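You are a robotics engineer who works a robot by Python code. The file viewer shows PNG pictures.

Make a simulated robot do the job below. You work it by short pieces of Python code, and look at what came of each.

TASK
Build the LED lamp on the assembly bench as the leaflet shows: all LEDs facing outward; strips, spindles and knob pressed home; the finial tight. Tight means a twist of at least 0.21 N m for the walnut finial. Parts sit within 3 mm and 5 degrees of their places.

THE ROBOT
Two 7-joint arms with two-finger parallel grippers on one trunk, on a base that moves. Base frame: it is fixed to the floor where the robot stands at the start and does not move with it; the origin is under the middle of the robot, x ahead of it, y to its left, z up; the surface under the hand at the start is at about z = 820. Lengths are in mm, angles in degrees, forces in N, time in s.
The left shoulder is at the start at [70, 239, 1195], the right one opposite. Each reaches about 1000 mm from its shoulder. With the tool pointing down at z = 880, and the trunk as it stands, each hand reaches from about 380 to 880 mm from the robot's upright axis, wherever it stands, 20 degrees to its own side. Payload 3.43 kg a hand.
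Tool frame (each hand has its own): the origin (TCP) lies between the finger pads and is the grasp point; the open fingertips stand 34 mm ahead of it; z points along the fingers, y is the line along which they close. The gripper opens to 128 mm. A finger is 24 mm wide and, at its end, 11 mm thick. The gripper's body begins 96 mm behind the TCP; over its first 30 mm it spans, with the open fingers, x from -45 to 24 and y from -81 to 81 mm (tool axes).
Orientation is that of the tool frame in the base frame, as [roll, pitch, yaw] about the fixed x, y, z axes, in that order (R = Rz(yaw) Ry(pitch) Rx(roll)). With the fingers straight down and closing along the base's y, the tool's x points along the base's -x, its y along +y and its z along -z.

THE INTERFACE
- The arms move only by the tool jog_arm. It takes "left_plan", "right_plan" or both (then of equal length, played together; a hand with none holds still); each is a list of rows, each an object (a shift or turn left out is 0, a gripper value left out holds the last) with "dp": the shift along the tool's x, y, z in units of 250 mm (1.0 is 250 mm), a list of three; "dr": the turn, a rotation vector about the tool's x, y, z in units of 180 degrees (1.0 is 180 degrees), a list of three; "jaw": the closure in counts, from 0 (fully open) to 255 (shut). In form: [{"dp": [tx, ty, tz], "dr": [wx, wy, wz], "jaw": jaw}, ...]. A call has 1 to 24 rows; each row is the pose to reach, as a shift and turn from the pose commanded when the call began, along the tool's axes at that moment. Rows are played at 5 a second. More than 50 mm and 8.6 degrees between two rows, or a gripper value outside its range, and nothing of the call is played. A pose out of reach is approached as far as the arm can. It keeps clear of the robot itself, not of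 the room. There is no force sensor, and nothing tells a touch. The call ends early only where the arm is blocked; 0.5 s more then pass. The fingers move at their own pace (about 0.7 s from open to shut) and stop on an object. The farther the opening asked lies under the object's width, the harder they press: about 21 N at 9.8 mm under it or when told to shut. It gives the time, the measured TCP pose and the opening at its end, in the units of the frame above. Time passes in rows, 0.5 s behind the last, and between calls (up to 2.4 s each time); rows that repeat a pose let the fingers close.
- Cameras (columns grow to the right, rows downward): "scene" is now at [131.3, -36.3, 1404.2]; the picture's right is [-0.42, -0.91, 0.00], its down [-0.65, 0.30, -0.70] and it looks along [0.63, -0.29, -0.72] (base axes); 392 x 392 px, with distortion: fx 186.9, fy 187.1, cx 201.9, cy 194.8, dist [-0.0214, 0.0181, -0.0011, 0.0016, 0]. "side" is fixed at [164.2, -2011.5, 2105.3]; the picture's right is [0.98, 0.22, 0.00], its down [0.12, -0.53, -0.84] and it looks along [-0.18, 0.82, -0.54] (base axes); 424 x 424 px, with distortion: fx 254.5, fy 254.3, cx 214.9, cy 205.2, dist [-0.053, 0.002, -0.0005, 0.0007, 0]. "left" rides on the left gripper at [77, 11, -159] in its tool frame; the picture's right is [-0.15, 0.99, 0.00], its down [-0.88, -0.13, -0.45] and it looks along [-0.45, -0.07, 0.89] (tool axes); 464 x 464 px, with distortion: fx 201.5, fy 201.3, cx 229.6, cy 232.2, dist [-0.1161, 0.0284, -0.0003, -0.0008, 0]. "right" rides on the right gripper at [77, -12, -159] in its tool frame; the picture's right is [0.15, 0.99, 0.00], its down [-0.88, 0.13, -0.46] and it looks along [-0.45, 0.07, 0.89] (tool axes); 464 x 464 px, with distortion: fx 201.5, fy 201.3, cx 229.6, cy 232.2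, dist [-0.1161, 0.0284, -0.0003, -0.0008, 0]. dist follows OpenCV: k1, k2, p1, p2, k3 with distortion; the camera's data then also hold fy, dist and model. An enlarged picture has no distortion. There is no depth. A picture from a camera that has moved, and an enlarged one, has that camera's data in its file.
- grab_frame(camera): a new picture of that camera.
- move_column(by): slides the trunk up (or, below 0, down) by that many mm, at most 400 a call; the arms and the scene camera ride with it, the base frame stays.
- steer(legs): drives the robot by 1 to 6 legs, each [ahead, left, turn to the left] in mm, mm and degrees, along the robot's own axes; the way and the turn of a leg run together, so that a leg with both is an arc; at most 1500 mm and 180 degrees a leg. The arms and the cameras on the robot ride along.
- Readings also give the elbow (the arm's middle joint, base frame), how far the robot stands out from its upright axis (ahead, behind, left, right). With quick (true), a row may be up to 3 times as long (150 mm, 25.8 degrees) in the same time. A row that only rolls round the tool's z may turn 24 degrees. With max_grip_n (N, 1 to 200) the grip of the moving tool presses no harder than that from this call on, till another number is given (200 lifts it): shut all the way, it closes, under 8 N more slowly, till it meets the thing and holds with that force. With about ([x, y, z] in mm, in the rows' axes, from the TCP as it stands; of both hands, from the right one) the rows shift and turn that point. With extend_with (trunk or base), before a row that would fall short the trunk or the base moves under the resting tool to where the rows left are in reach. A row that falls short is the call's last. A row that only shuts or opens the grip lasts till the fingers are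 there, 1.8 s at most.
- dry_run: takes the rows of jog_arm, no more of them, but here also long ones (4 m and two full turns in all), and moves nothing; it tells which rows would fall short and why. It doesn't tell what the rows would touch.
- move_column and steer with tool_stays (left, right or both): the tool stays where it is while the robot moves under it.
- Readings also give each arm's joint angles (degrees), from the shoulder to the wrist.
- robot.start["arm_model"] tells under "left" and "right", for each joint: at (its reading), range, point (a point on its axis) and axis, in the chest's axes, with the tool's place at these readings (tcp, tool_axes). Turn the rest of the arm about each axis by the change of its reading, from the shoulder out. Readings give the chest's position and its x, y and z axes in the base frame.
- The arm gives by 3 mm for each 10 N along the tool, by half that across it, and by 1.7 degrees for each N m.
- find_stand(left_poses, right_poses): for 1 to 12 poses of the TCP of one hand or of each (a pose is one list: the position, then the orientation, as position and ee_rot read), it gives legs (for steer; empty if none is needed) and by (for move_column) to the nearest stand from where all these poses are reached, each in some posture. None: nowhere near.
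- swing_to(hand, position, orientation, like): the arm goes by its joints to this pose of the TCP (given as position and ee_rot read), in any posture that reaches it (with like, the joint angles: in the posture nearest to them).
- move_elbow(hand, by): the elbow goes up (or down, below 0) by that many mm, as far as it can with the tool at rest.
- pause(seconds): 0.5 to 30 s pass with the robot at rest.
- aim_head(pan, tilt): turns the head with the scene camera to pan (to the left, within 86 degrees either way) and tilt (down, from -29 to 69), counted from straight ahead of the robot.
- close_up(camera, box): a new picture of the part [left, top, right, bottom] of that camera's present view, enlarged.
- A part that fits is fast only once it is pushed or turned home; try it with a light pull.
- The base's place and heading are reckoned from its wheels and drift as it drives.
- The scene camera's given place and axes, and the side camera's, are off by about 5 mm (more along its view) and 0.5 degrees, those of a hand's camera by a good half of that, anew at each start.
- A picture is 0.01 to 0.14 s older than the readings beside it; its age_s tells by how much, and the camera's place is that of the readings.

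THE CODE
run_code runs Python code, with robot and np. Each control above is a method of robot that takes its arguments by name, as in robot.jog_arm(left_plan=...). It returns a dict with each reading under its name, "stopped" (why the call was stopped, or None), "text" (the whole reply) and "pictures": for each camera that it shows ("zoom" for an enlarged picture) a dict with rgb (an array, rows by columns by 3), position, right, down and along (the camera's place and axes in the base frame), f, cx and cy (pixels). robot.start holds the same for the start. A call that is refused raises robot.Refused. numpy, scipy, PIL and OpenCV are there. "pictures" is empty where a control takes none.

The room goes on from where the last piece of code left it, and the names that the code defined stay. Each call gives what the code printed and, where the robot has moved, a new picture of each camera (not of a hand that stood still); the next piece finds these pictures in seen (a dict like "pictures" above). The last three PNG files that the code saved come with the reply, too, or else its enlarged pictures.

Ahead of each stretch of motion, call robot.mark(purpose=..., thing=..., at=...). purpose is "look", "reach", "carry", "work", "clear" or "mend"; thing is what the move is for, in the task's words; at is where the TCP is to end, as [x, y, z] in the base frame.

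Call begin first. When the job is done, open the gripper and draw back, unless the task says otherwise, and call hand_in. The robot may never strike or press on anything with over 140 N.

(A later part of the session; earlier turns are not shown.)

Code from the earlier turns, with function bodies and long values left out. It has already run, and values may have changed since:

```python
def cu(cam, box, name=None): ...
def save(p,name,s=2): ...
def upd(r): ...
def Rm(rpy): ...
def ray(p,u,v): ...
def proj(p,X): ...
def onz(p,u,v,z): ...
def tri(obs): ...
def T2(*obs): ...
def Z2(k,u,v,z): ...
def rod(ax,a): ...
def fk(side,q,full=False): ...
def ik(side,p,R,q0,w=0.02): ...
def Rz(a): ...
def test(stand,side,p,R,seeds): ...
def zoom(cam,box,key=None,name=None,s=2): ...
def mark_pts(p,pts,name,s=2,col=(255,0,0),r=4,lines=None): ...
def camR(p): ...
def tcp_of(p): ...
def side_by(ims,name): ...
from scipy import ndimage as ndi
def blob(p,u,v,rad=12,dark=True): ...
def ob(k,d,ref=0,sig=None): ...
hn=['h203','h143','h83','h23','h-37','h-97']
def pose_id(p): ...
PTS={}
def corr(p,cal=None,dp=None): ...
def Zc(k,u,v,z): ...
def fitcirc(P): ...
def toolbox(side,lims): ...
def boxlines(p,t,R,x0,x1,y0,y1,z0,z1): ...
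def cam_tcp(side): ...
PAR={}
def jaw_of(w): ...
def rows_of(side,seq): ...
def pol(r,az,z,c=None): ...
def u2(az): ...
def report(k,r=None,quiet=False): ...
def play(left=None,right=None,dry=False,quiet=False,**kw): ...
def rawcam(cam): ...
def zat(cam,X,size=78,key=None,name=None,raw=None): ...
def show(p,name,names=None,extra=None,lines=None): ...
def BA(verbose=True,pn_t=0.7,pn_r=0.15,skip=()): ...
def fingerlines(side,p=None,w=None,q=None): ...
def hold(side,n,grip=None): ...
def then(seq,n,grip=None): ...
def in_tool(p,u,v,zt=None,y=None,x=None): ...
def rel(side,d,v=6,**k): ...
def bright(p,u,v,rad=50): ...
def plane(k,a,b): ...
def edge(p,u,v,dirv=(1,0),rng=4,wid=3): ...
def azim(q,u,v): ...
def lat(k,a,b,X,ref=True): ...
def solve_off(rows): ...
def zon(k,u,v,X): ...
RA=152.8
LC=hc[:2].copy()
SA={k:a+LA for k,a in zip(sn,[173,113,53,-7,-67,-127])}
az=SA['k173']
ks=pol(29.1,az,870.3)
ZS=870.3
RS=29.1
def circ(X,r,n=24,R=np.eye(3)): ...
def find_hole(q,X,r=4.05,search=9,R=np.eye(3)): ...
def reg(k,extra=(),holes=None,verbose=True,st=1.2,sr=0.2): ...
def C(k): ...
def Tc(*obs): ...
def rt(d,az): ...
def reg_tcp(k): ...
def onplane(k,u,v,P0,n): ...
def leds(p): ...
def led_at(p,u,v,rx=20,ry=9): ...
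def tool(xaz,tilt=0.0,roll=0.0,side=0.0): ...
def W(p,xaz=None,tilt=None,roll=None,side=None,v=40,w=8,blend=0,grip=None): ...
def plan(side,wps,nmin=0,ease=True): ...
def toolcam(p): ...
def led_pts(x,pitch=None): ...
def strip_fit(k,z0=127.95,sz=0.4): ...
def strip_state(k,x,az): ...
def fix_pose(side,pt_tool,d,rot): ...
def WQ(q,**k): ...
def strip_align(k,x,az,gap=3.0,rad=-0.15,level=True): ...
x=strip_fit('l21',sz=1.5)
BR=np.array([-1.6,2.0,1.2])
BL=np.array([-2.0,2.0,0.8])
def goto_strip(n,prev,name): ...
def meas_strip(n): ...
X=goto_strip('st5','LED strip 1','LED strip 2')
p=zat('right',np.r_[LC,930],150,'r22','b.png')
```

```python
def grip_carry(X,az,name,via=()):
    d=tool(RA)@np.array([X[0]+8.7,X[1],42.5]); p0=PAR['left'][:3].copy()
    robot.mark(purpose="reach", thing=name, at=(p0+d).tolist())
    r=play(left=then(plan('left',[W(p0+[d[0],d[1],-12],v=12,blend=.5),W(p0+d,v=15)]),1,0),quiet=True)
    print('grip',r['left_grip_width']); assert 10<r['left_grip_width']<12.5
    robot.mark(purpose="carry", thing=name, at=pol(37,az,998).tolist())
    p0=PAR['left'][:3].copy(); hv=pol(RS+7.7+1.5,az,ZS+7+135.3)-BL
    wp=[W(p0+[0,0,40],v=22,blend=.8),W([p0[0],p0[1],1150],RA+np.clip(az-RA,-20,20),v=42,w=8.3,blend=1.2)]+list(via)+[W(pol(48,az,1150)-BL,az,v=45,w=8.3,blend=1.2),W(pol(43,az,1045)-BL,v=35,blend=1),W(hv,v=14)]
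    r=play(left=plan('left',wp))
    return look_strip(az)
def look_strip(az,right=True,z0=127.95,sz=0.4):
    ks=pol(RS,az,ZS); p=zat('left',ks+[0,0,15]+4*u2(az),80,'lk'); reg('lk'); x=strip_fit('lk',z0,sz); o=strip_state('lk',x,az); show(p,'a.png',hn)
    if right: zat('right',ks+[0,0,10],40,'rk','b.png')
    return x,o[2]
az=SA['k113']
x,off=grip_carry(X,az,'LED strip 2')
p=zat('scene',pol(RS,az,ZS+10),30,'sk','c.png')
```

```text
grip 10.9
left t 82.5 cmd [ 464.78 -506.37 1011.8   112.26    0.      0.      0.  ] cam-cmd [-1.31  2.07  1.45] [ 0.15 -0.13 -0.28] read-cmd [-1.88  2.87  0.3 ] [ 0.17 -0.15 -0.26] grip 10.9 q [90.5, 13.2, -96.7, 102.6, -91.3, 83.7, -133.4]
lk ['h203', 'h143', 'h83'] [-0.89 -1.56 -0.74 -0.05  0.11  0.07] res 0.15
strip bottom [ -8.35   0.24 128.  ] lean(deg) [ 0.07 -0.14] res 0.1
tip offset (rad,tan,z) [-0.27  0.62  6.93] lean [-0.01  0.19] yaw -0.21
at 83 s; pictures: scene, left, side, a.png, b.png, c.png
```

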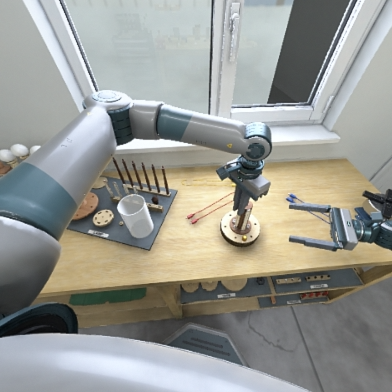

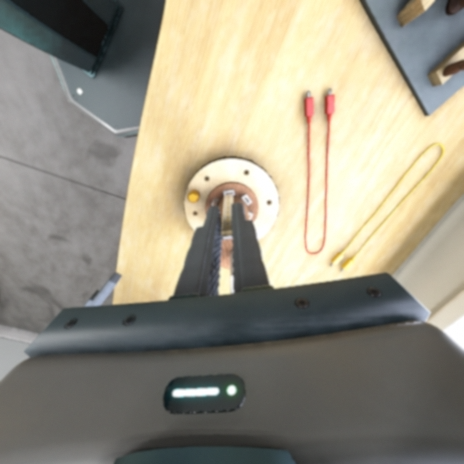

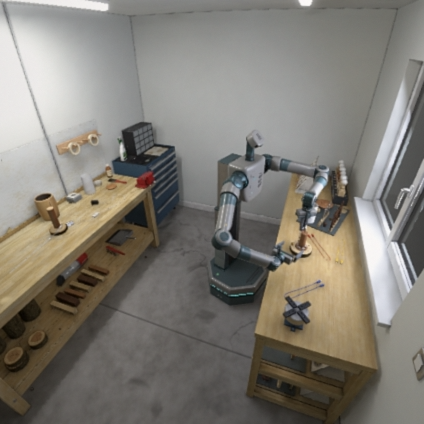

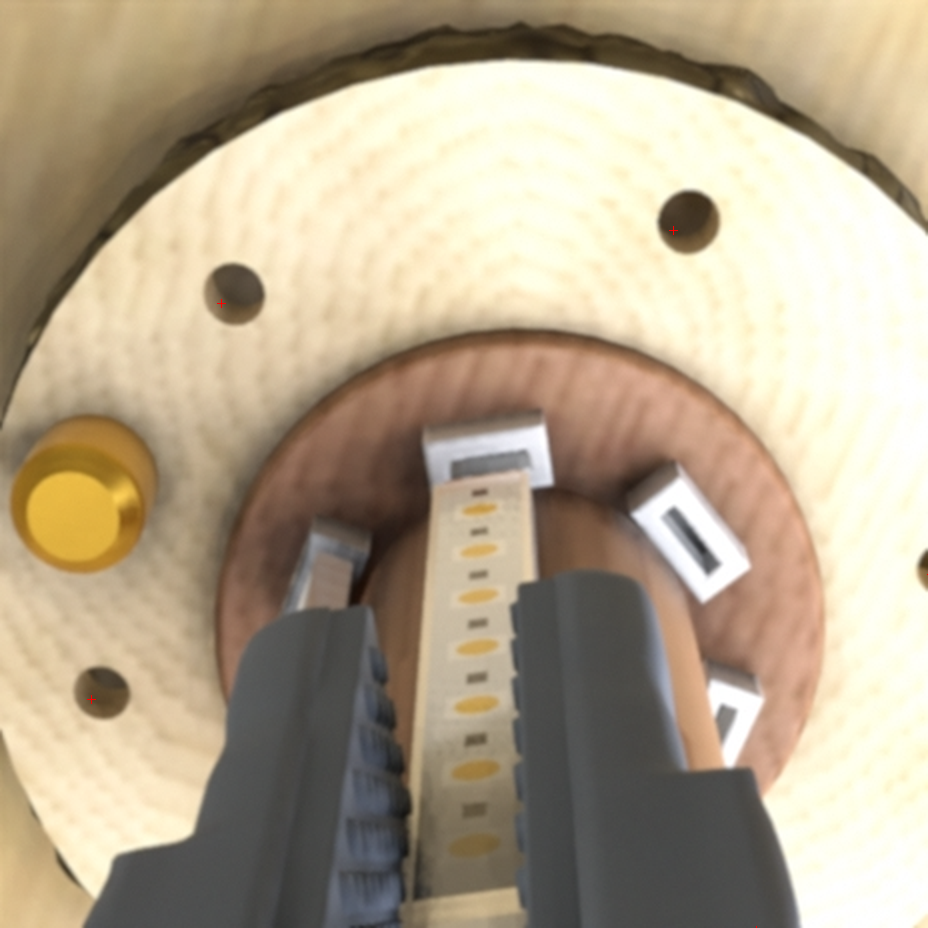

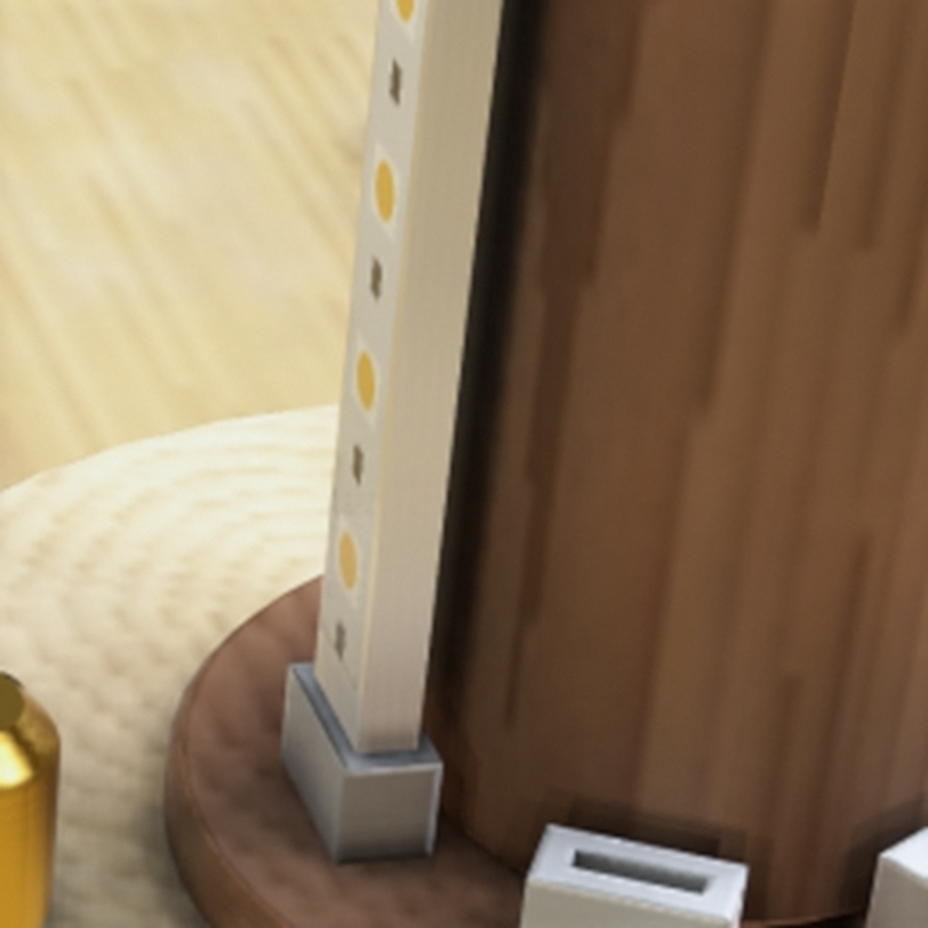

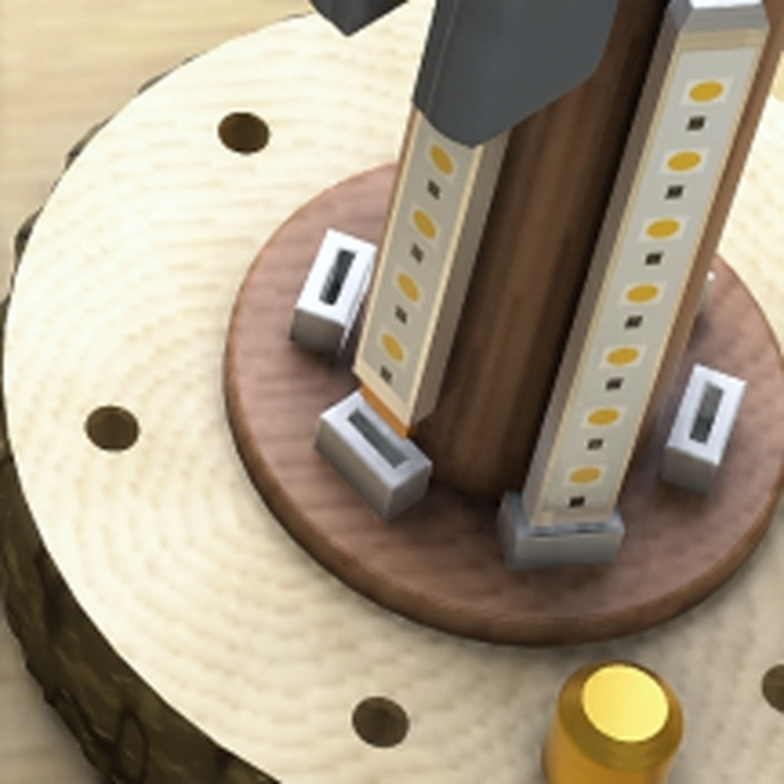

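```python
def insert_strip(x,az,name,level=False):
    q=strip_align('lk',x,az,gap=1.8,rad=-0.08,level=level); q2=q.copy(); q2[2]-=6.3
    robot.mark(purpose="work", thing=name, at=(q2[:3]-[0,0,2]).tolist())
    r=play(left=plan('left',[WQ(q,v=2.5),WQ(q2,v=3)]),quiet=True)
    x,off=look_strip(az,False,x[2],.4)
    if off[2]>-3 or np.hypot(*off[:2])>0.7: print('NOT IN'); return x,off
    r=play(left=then(rel('left',[0,0,-(6.8-4.5)-6],v=3),1))
    x,off=look_strip(az,False,x[2],.6)
    r=play(left=rel('left',[0,0,7.0],v=4),quiet=True)
    return look_strip(az,True,x[2],.6)
x,off=insert_strip(x,az,'LED strip 2')
p=zat('scene',pol(RS,az,ZS+10),30,'sk','c.png')
```

```text
tip offset (rad,tan,z) [-0.27  0.62  6.93] lean [-0.01  0.19] yaw -0.21
lk ['h203', 'h143', 'h83'] [-0.94 -0.11 -0.71  0.03  0.16 -0.01] res 0.08
strip bottom [ -8.35   0.2  128.02] lean(deg) [ 0.07 -0.14] res 0.19
tip offset (rad,tan,z) [ 0.2  -0.13 -3.43] lean [-0.13  0.22] yaw -0.17
left t 85.3 cmd [ 465.28 -505.97  992.07  112.26    0.      0.      0.  ] cam-cmd [-2.47  0.1   8.02] [-0.03 -0.15 -0.21] read-cmd [-2.88  1.67  6.03] [ 0.08 -0.19 -0.26] grip 10.9 q [89.2, 13.2, -97.4, 102.3, -92.6, 82.8, -133.6]
lk ['h203', 'h143', 'h83'] [-0.15  0.06 -1.11  0.12  0.03  0.03] res 0.09
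strip bottom [ -8.42   0.16 128.09] lean(deg) [ 0.05 -0.1 ] res 0.17
tip offset (rad,tan,z) [-0.12  0.05 -6.87] lean [0.02 0.25] yaw -0.18
lk ['h203', 'h143', 'h83'] [-0.59 -0.19 -0.89  0.12  0.07 -0.01] res 0.09
strip bottom [ -8.46   0.11 128.16] lean(deg) [ 0.06 -0.08] res 0.16
tip offset (rad,tan,z) [-0.14  0.08 -7.  ] lean [0.02 0.11] yaw -0.22
at 86 s; pictures: scene, left, side, a.png, b.png, c.png
```

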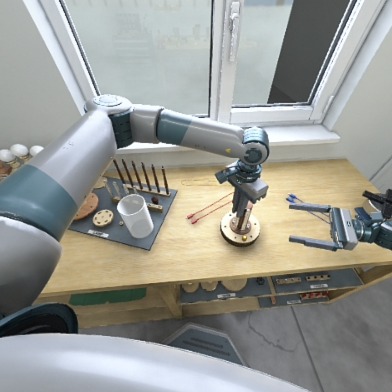

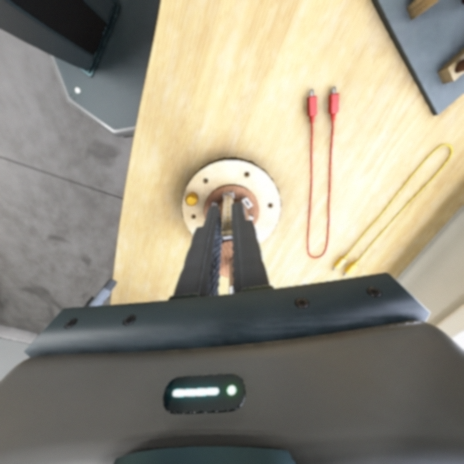

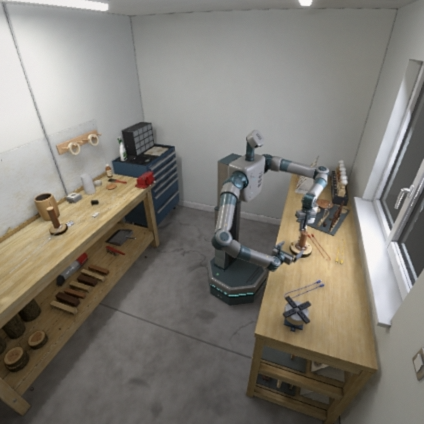

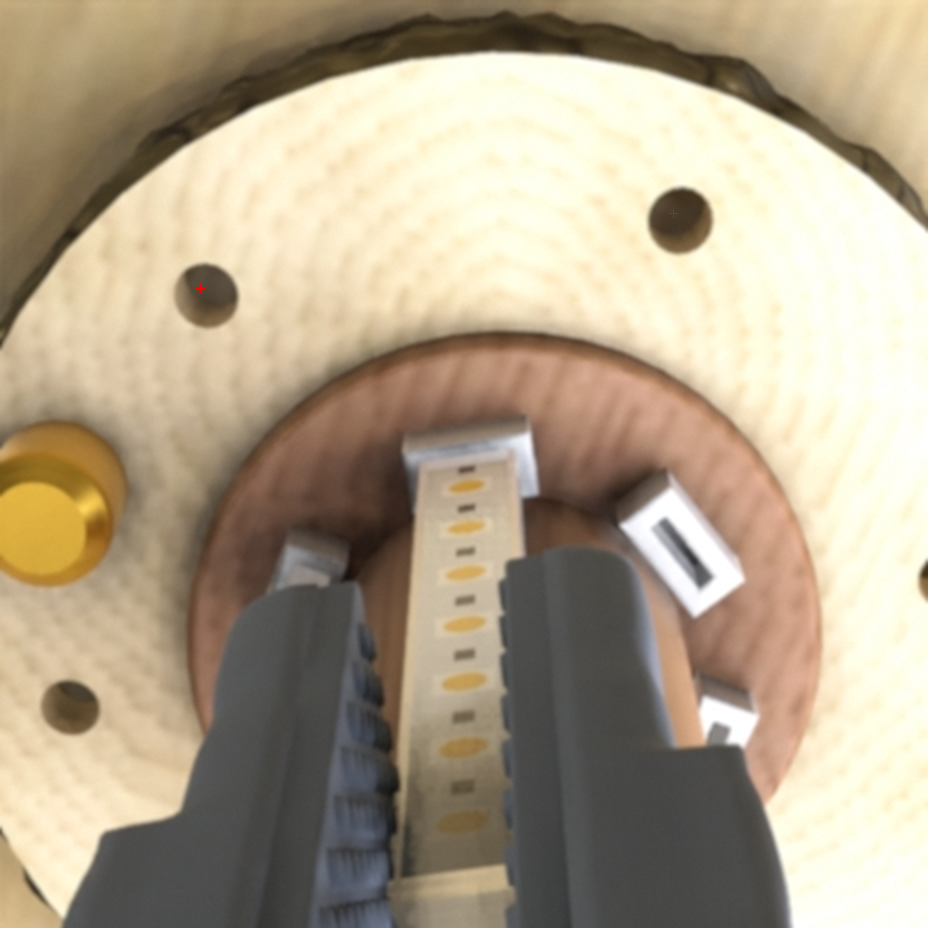

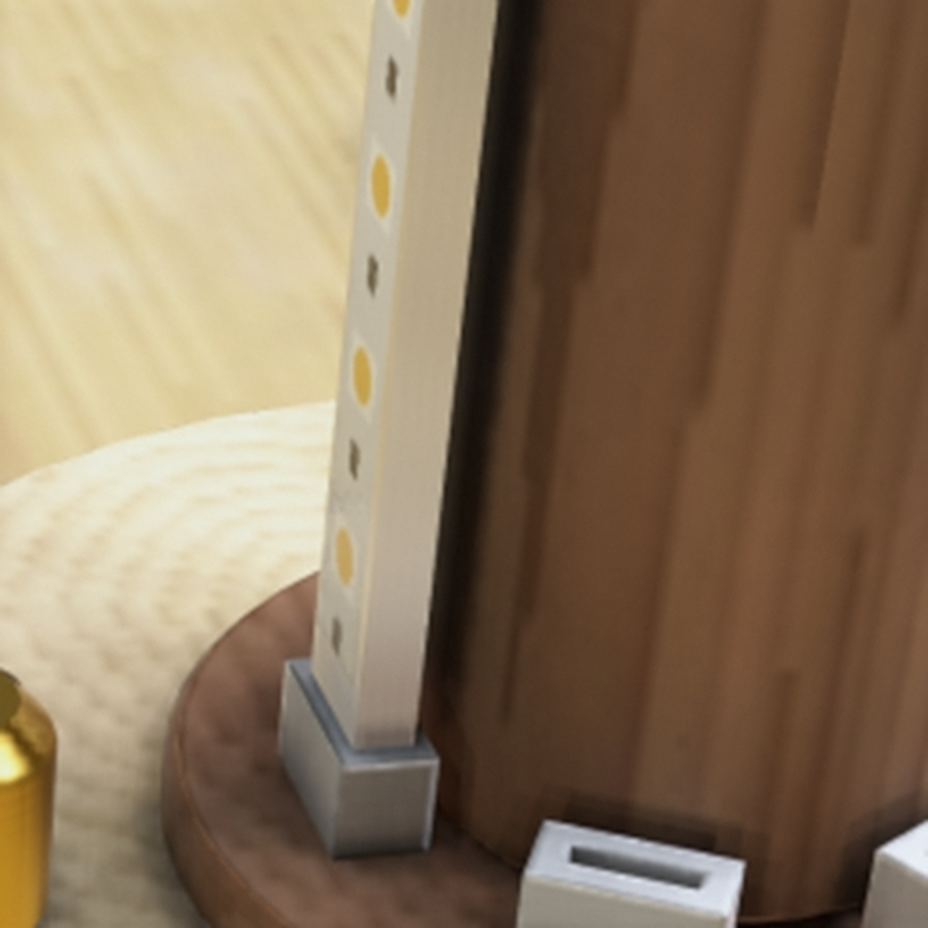

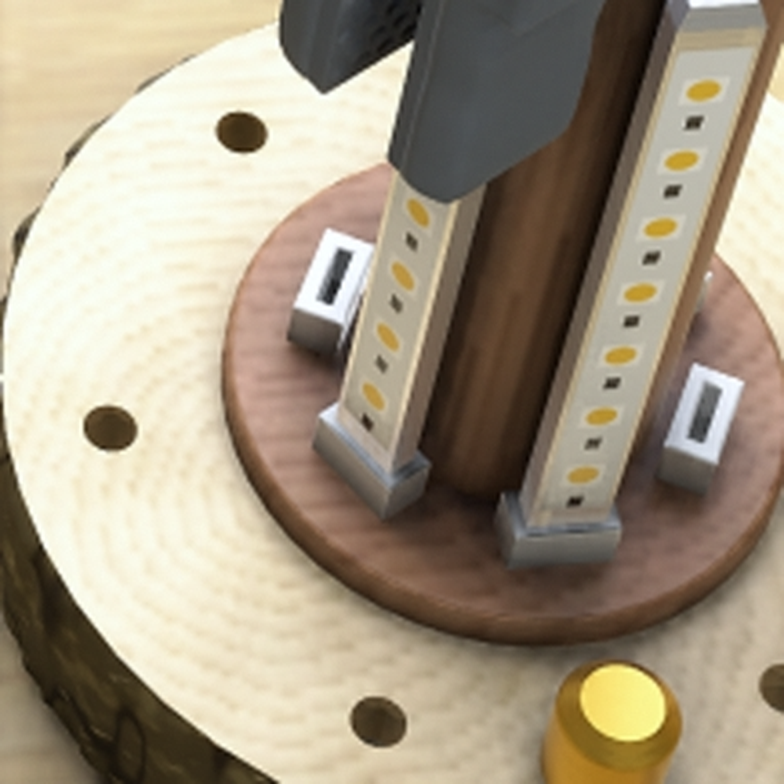

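```python
X=goto_strip('st4','LED strip 2','LED strip 3')
import shutil; shutil.copy('a.png','c.png')
assert abs(X[0]+8.7)<3 and abs(X[1])<3
az=SA['k-127']+360
x,off=grip_carry(X,az,'LED strip 3',via=[W(pol(62,150,1150),220,v=45,w=8.3,blend=.8)])
```

```text
left t 91.6 cmd [ 674.68 -149.05 1008.    152.8     0.      0.      0.  ] cam-cmd [-0.22  1.57  2.75] [-0.3   0.17 -0.23] read-cmd [-2.78  1.45  0.7 ] [-0.13  0.18 -0.3 ] grip 25.1 q [90.2, 60.4, -96.8, 104.9, -91.6, 83.4, -137.8]
strip top in tool [-8.54 -0.35 46.4 ]
grip 11.0
left t 100.4 cmd [ 455.85 -572.11 1011.8   232.26    0.      0.      0.  ] cam-cmd [-2.14  1.55  1.83] [0.22 0.09 0.  ] read-cmd [-2.65  0.41 -0.6 ] [ 0.28  0.04 -0.06] grip 11.0 q [95.9, 3.7, -103.1, 91.5, -84.3, 77.2, -16.2]
lk ['h203', 'h-37', 'h-97'] [ 0.02 -0.24 -1.05 -0.07  0.12 -0.02] res 0.05
strip bottom [ -7.55   0.26 127.94] lean(deg) [-0.49 -0.16] res 0.15
tip offset (rad,tan,z) [ 2.69 -0.69  6.86] lean [-0.49  0.42] yaw -0.02
at 100 s; pictures: scene, left, side, c.png, a.png, b.png
```

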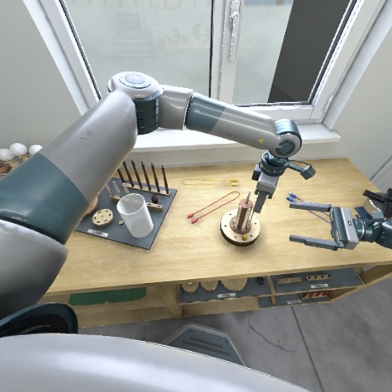

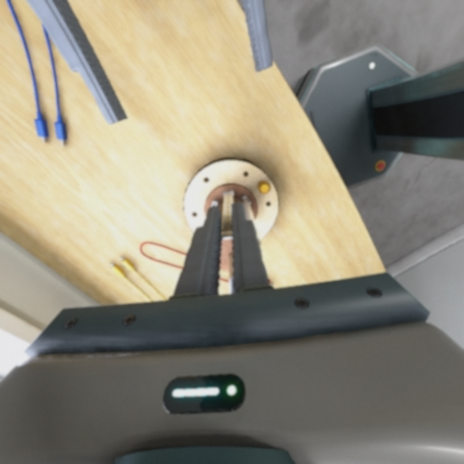

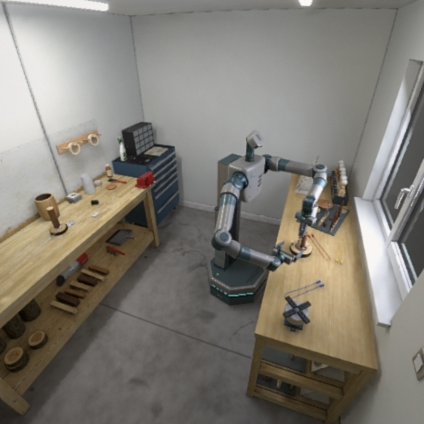

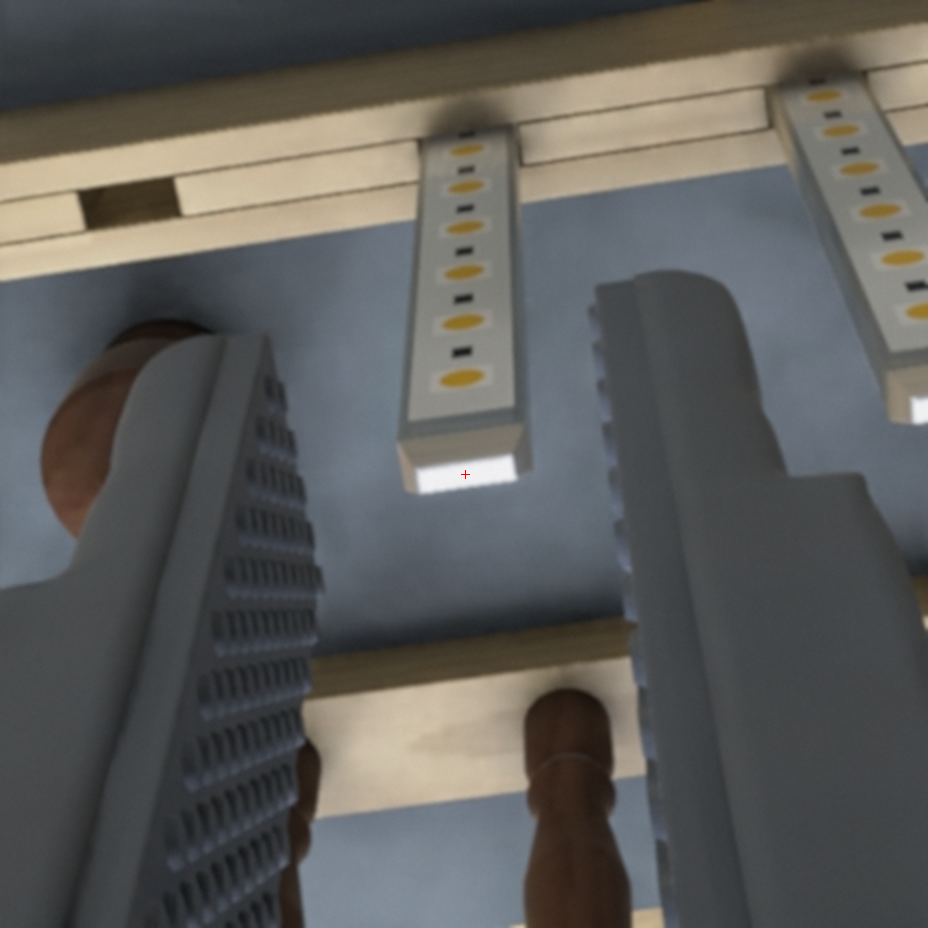

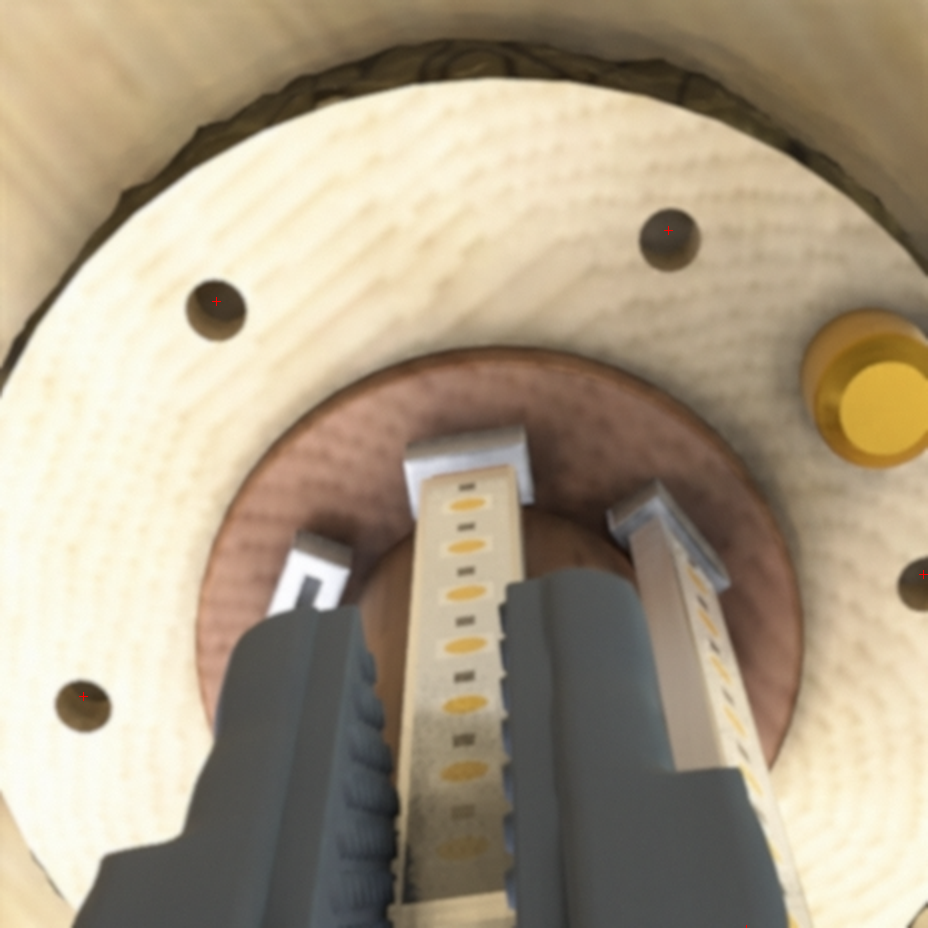

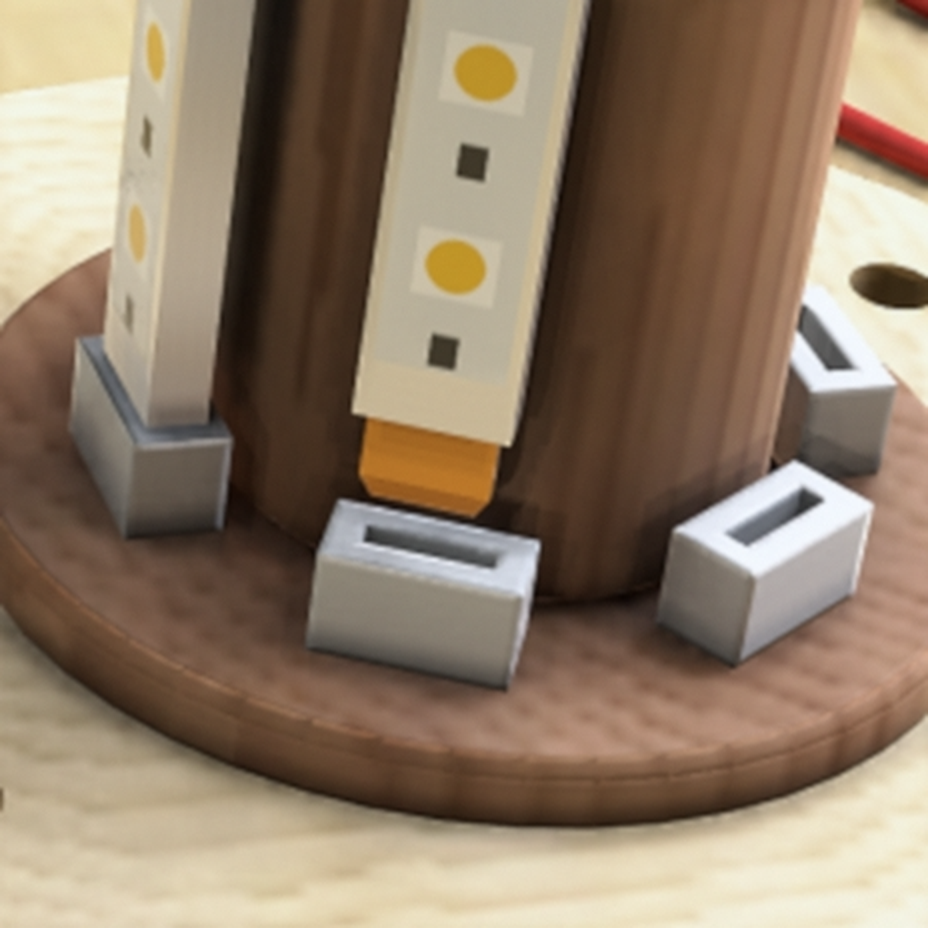

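```python
def finish_strip(x,off,az,name):
    t,R=reg_tcp('lk'); ax=R@np.array([x[3],x[4],-1.]); lean=np.degrees(np.hypot(*ax[:2]))
    if np.hypot(*off[:2])>1.3 or lean>0.4:
        q=strip_align('lk',x,az,gap=3.2,rad=-0.08,level=True); play(left=plan('left',[WQ(q,v=3)]),quiet=True)
        x,off=look_strip(az,False,x[2],.4)
        assert np.hypot(*off[:2])<1.5
    return insert_strip(x,az,name)
x,off=finish_strip(x,off,az,'LED strip 3')
```

```text
tip offset (rad,tan,z) [ 2.69 -0.69  6.86] lean [-0.49  0.42] yaw -0.02
lk ['h203', 'h-37', 'h-97'] [ 0.46 -0.99  0.03 -0.16  0.11  0.03] res 0.19
strip bottom [ -7.58   0.28 127.95] lean(deg) [-0.49 -0.17] res 0.33
tip offset (rad,tan,z) [-0.82 -0.37  3.66] lean [-0.21 -0.08] yaw -0.02
tip offset (rad,tan,z) [-0.82 -0.37  3.66] lean [-0.21 -0.08] yaw -0.02
lk ['h203', 'h-37', 'h-97'] [ 0.42 -0.02 -0.7  -0.01  0.11  0.03] res 0.12
strip bottom [ -7.54   0.28 127.97] lean(deg) [-0.5  -0.16] res 0.18
tip offset (rad,tan,z) [-0.21  0.27 -3.81] lean [ 0.09 -0.22] yaw -0.04
left t 103.7 cmd [ 456.43 -571.46  991.61  232.28    0.49    0.      0.42] cam-cmd [-1.24  1.67  7.2 ] [ 0.12 -0.15 -0.1 ] read-cmd [-3.23  1.06  7.19] [ 0.1  -0.05 -0.08] grip 11.0 q [96.1, 3.3, -104.9, 91.6, -84.9, 75.7, -15.8]
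lk ['h203', 'h-37', 'h-97'] [-0.76 -0.01  0.14  0.01  0.14  0.08] res 0.06
strip bottom [ -7.53   0.58 128.01] lean(deg) [-0.51 -0.33] res 0.14
tip offset (rad,tan,z) [-0.07  0.06 -6.71] lean [ 0.08 -0.02] yaw -0.01
lk ['h203', 'h-37', 'h-97'] [ 0.66 -0.32 -0.97 -0.07  0.05  0.03] res 0.08
strip bottom [ -7.61   0.67 128.08] lean(deg) [-0.54 -0.36] res 0.15
tip offset (rad,tan,z) [-0.17  0.04 -7.05] lean [-0.13 -0.03] yaw 0.03
at 105 s; pictures: scene, left, side, a.png, b.png
```

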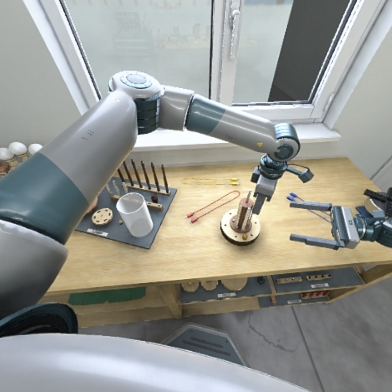

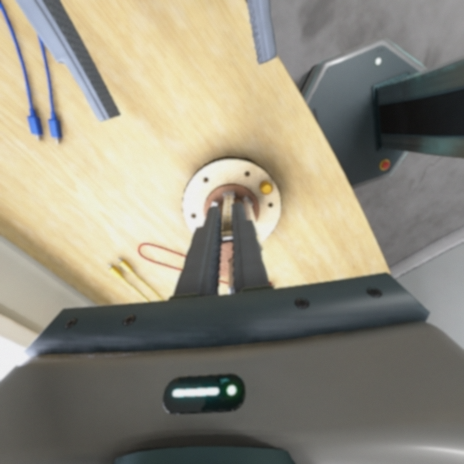

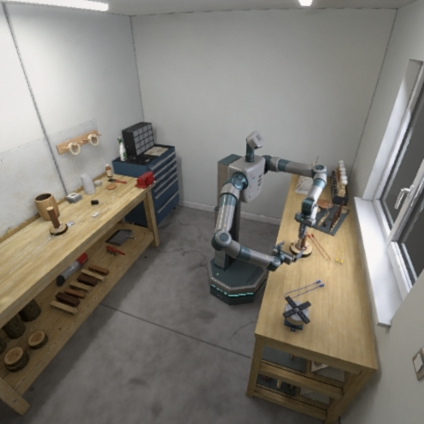

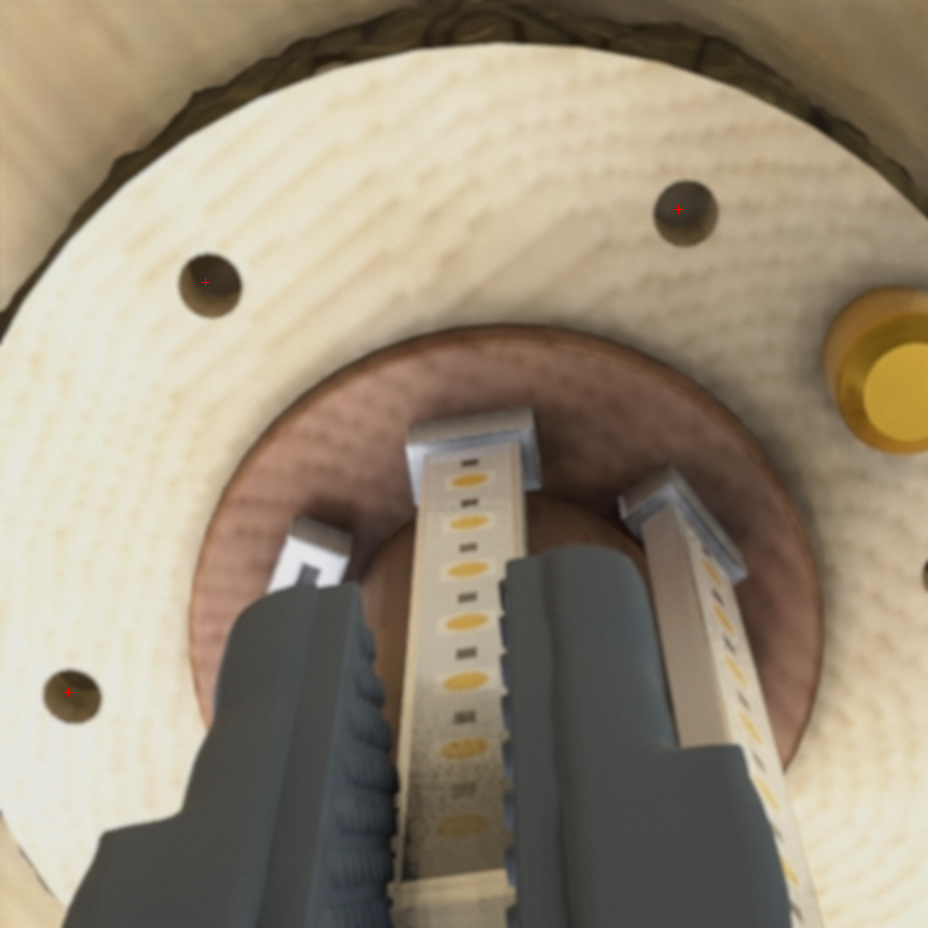

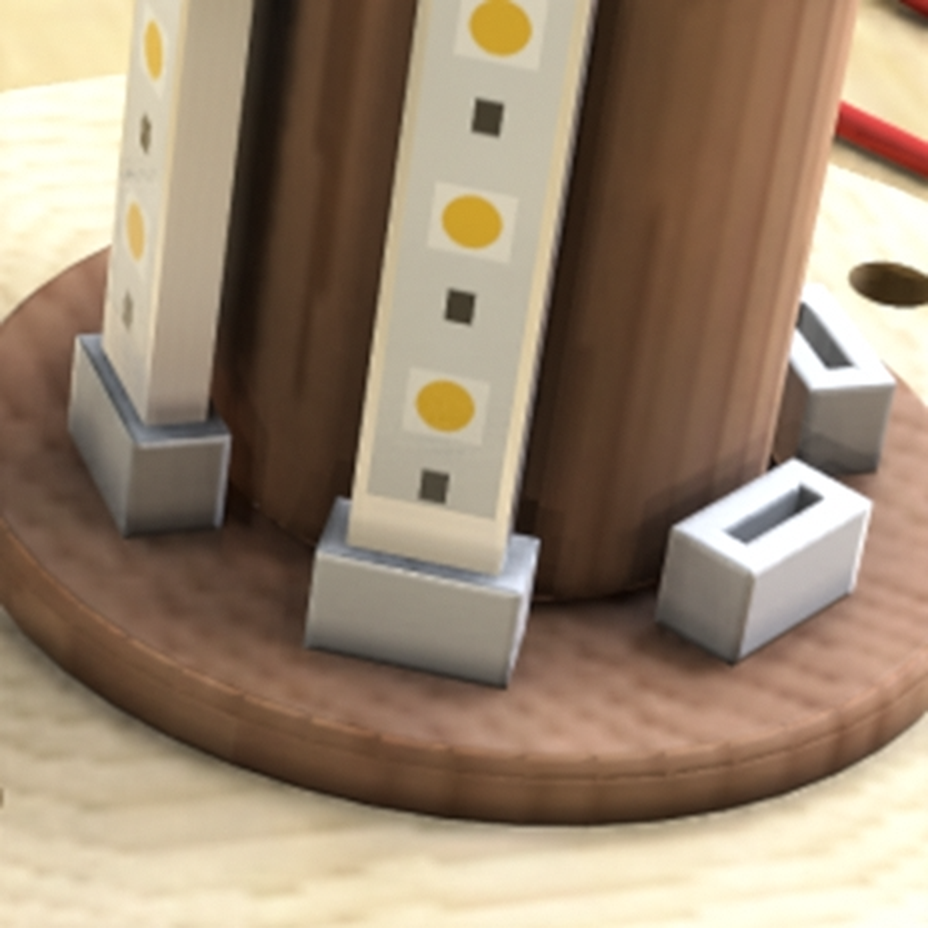

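```python
def goto_strip(n,prev,name):
    st=PTS[n]; hv=np.r_[st[:2],963.2+46]+9*u2(RA)-BR; hv[2]=1008
    robot.mark(purpose="clear", thing=prev, at=(PAR['left'][:3]+[0,0,100]).tolist())
    play(left=hold('left',1,24),quiet=True)
    robot.mark(purpose="reach", thing=name, at=(hv-[0,0,42]).tolist())
    p0=PAR['left'][:3].copy(); out=1.0*u2(PAR['left'][3])
    seq=plan('left',[W(p0+out+[0,0,45],v=25,blend=1),W(np.r_[(p0+out)[:2],1120],v=40,blend=1.2),W(np.r_[hv[:2],1075],RA,0,0,0,v=44,w=8.3,blend=1.5,grip=26),W(hv,v=28)])
    r=play(left=seq)
    return meas_strip(n)
X=goto_strip('st3','LED strip 3','LED strip 4')
shutil.copy('a.png','c.png')
assert abs(X[0]+8.7)<3 and abs(X[1])<3
az=SA['k-67']+360
x,off=grip_carry(X,az,'LED strip 4',via=[W(pol(66,345,1150),az-10,v=45,w=8.3,blend=.6)])
```

```text
left t 110.5 cmd [ 695.51 -108.89 1008.    152.8     0.      0.      0.  ] cam-cmd [-0.57  2.77  1.29] [ 0.16 -0.11  0.27] read-cmd [-2.31  1.19  0.2 ] [ 0.27 -0.14  0.2 ] grip 26.0 q [93.7, 63.5, -101.0, 101.9, -90.2, 82.1, -143.6]
strip top in tool [-8.82 -1.2  46.4 ]
grip 11.3
left t 119.7 cmd [ 493.8  -577.27 1011.8   292.26    0.      0.      0.  ] cam-cmd [-1.76  2.59  1.73] [0.16 0.06 0.1 ] read-cmd [-1.9   2.57  0.1 ] [0.24 0.21 0.04] grip 11.2 q [98.8, 3.5, -107.6, 85.7, -79.7, 73.8, 36.8]
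lk ['h23', 'h-37', 'h-97'] [-0.45 -0.02 -0.56 -0.1   0.1   0.04] res 0.06
strip bottom [ -6.82   0.32 127.96] lean(deg) [-0.73 -0.2 ] res 0.16
tip offset (rad,tan,z) [ 1.74 -1.04  7.32] lean [-0.62  0.32] yaw 0.14
at 120 s; pictures: scene, left, side, c.png, a.png, b.png
```

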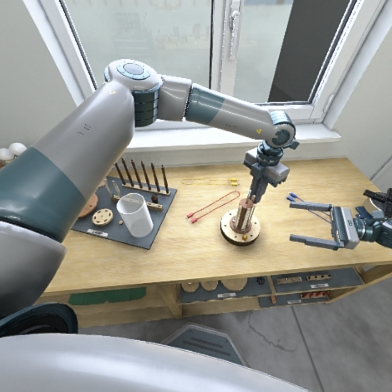

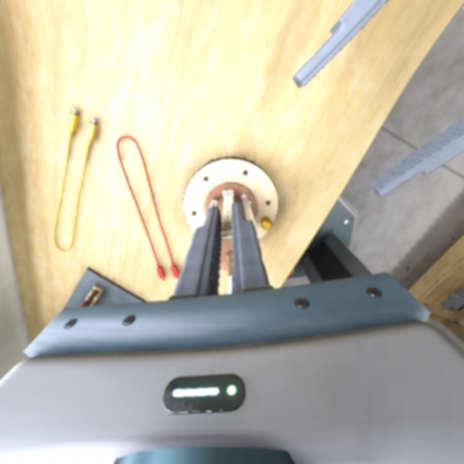

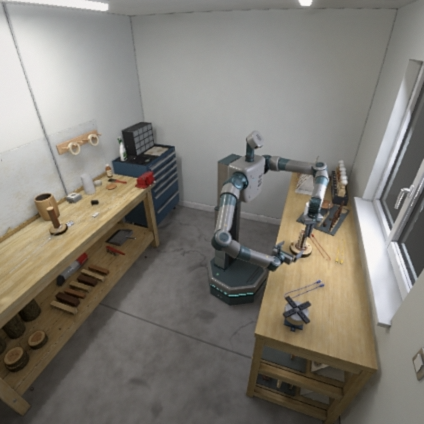

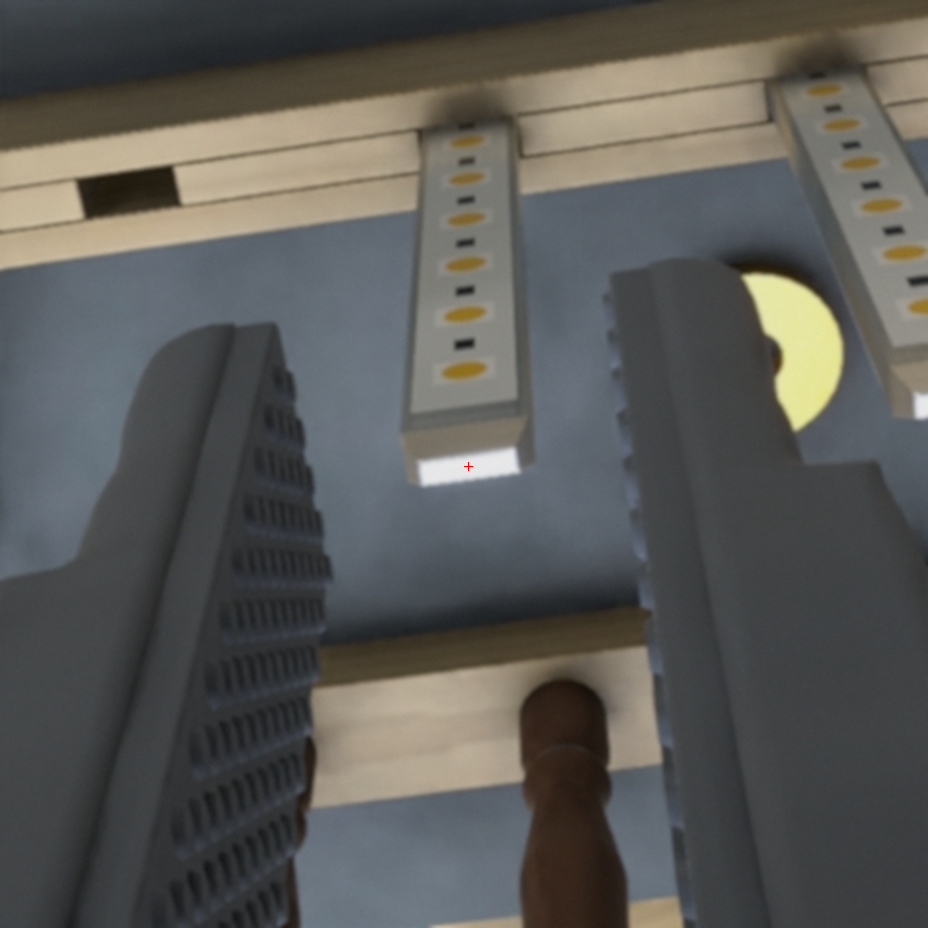

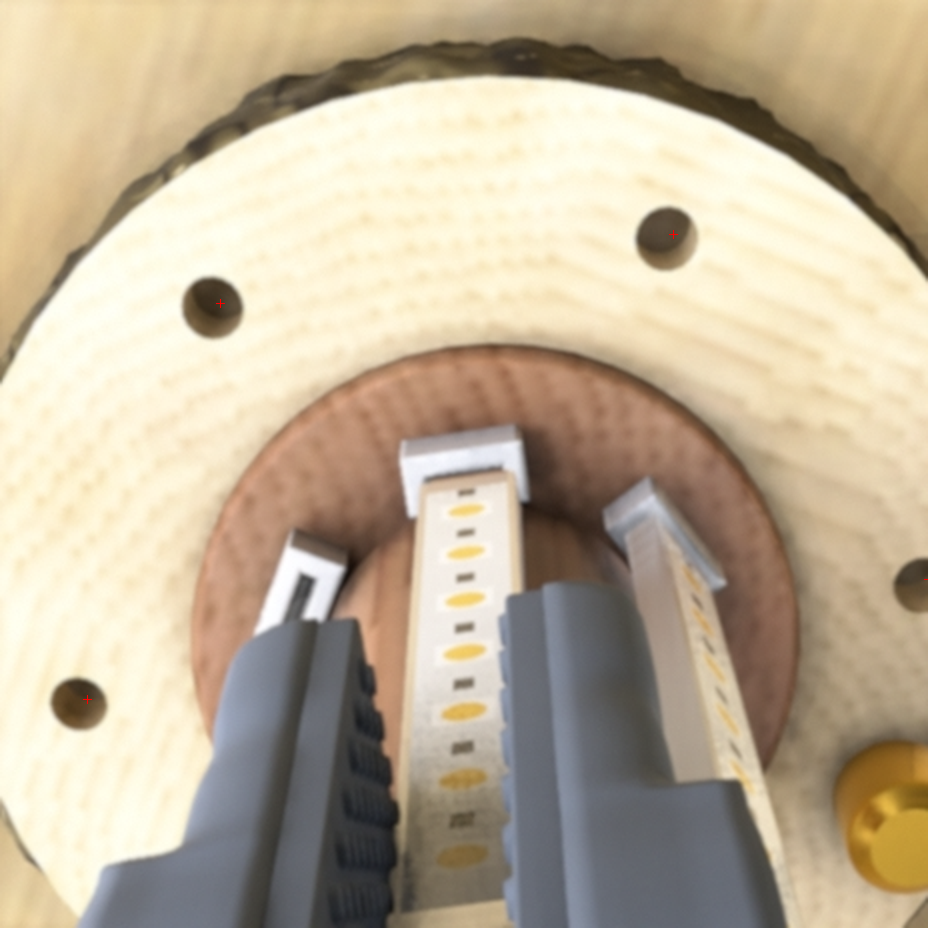

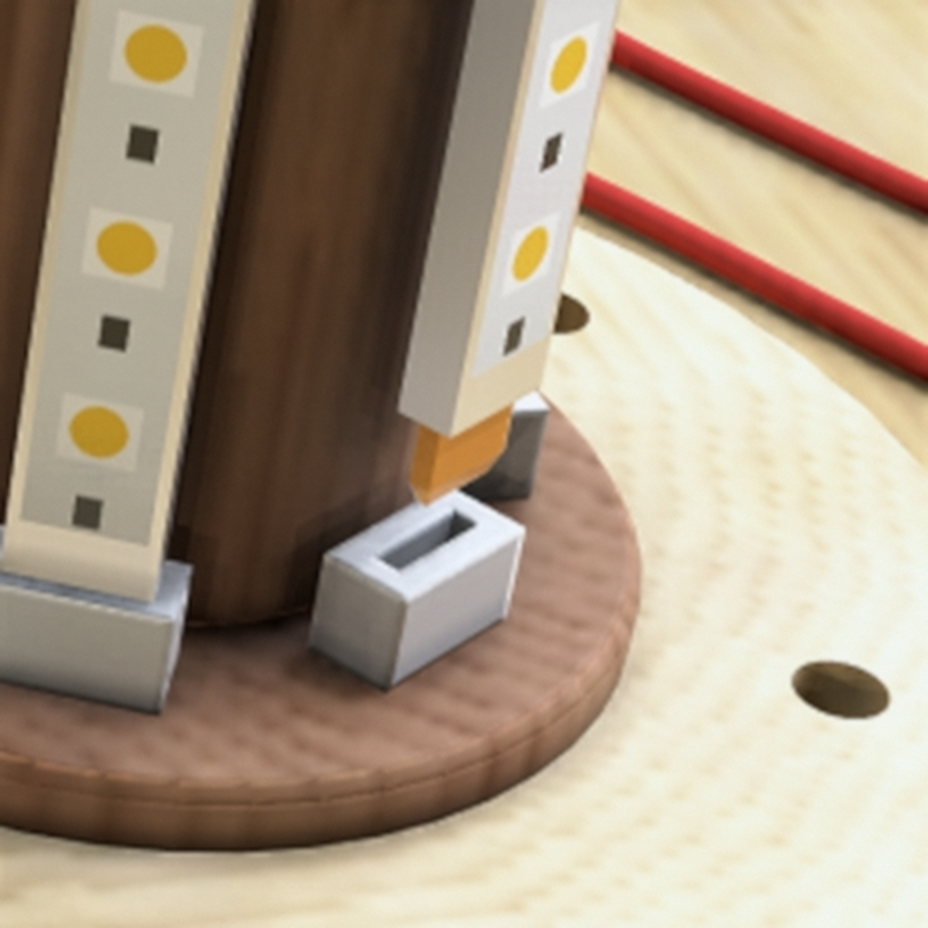

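```python
x,off=finish_strip(x,off,az,'LED strip 4')
```

```text
tip offset (rad,tan,z) [ 1.74 -1.04  7.32] lean [-0.62  0.32] yaw 0.14
lk ['h23', 'h-37', 'h-97'] [-0.21  0.61  0.24 -0.01  0.1  -0.03] res 0.12
strip bottom [ -6.75   0.26 127.98] lean(deg) [-0.73 -0.2 ] res 0.15
tip offset (rad,tan,z) [0.3  0.49 3.49] lean [-0.01 -0.06] yaw -0.37
tip offset (rad,tan,z) [0.3  0.49 3.49] lean [-0.01 -0.06] yaw -0.37
lk ['h23', 'h-37', 'h-97'] [-0.59 -0.43  0.32 -0.15  0.13 -0.05] res 0.09
strip bottom [ -6.74   0.23 127.97] lean(deg) [-0.75 -0.17] res 0.17
tip offset (rad,tan,z) [-0.17 -0.25 -3.87] lean [-0.04  0.03] yaw -0.36
left t 123.1 cmd [ 493.3  -576.67  991.31  292.13    0.62    0.      0.32] cam-cmd [-2.27  0.86  7.54] [ 0.15  0.09 -0.22] read-cmd [-2.    1.77  5.79] [ 0.16  0.09 -0.23] grip 11.2 q [97.5, 2.9, -108.3, 84.7, -80.4, 73.6, 36.1]
lk ['h23', 'h-37', 'h-97'] [ 0.22  1.3  -0.41 -0.04  0.04 -0.02] res 0.14
strip bottom [ -6.79   0.31 127.96] lean(deg) [-0.75 -0.2 ] res 0.15
tip offset (rad,tan,z) [-0.19 -0.03 -7.05] lean [ 0.03 -0.04] yaw -0.38
lk ['h23', 'h-37', 'h-97'] [ 0.22  1.32 -0.36 -0.04  0.05 -0.02] res 0.15
strip bottom [ -6.79   0.33 127.96] lean(deg) [-0.75 -0.22] res 0.15
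tip offset (rad,tan,z) [-0.19 -0.04 -7.02] lean [0.02 0.01] yaw -0.37
at 124 s; pictures: scene, left, side, a.png, b.png
```

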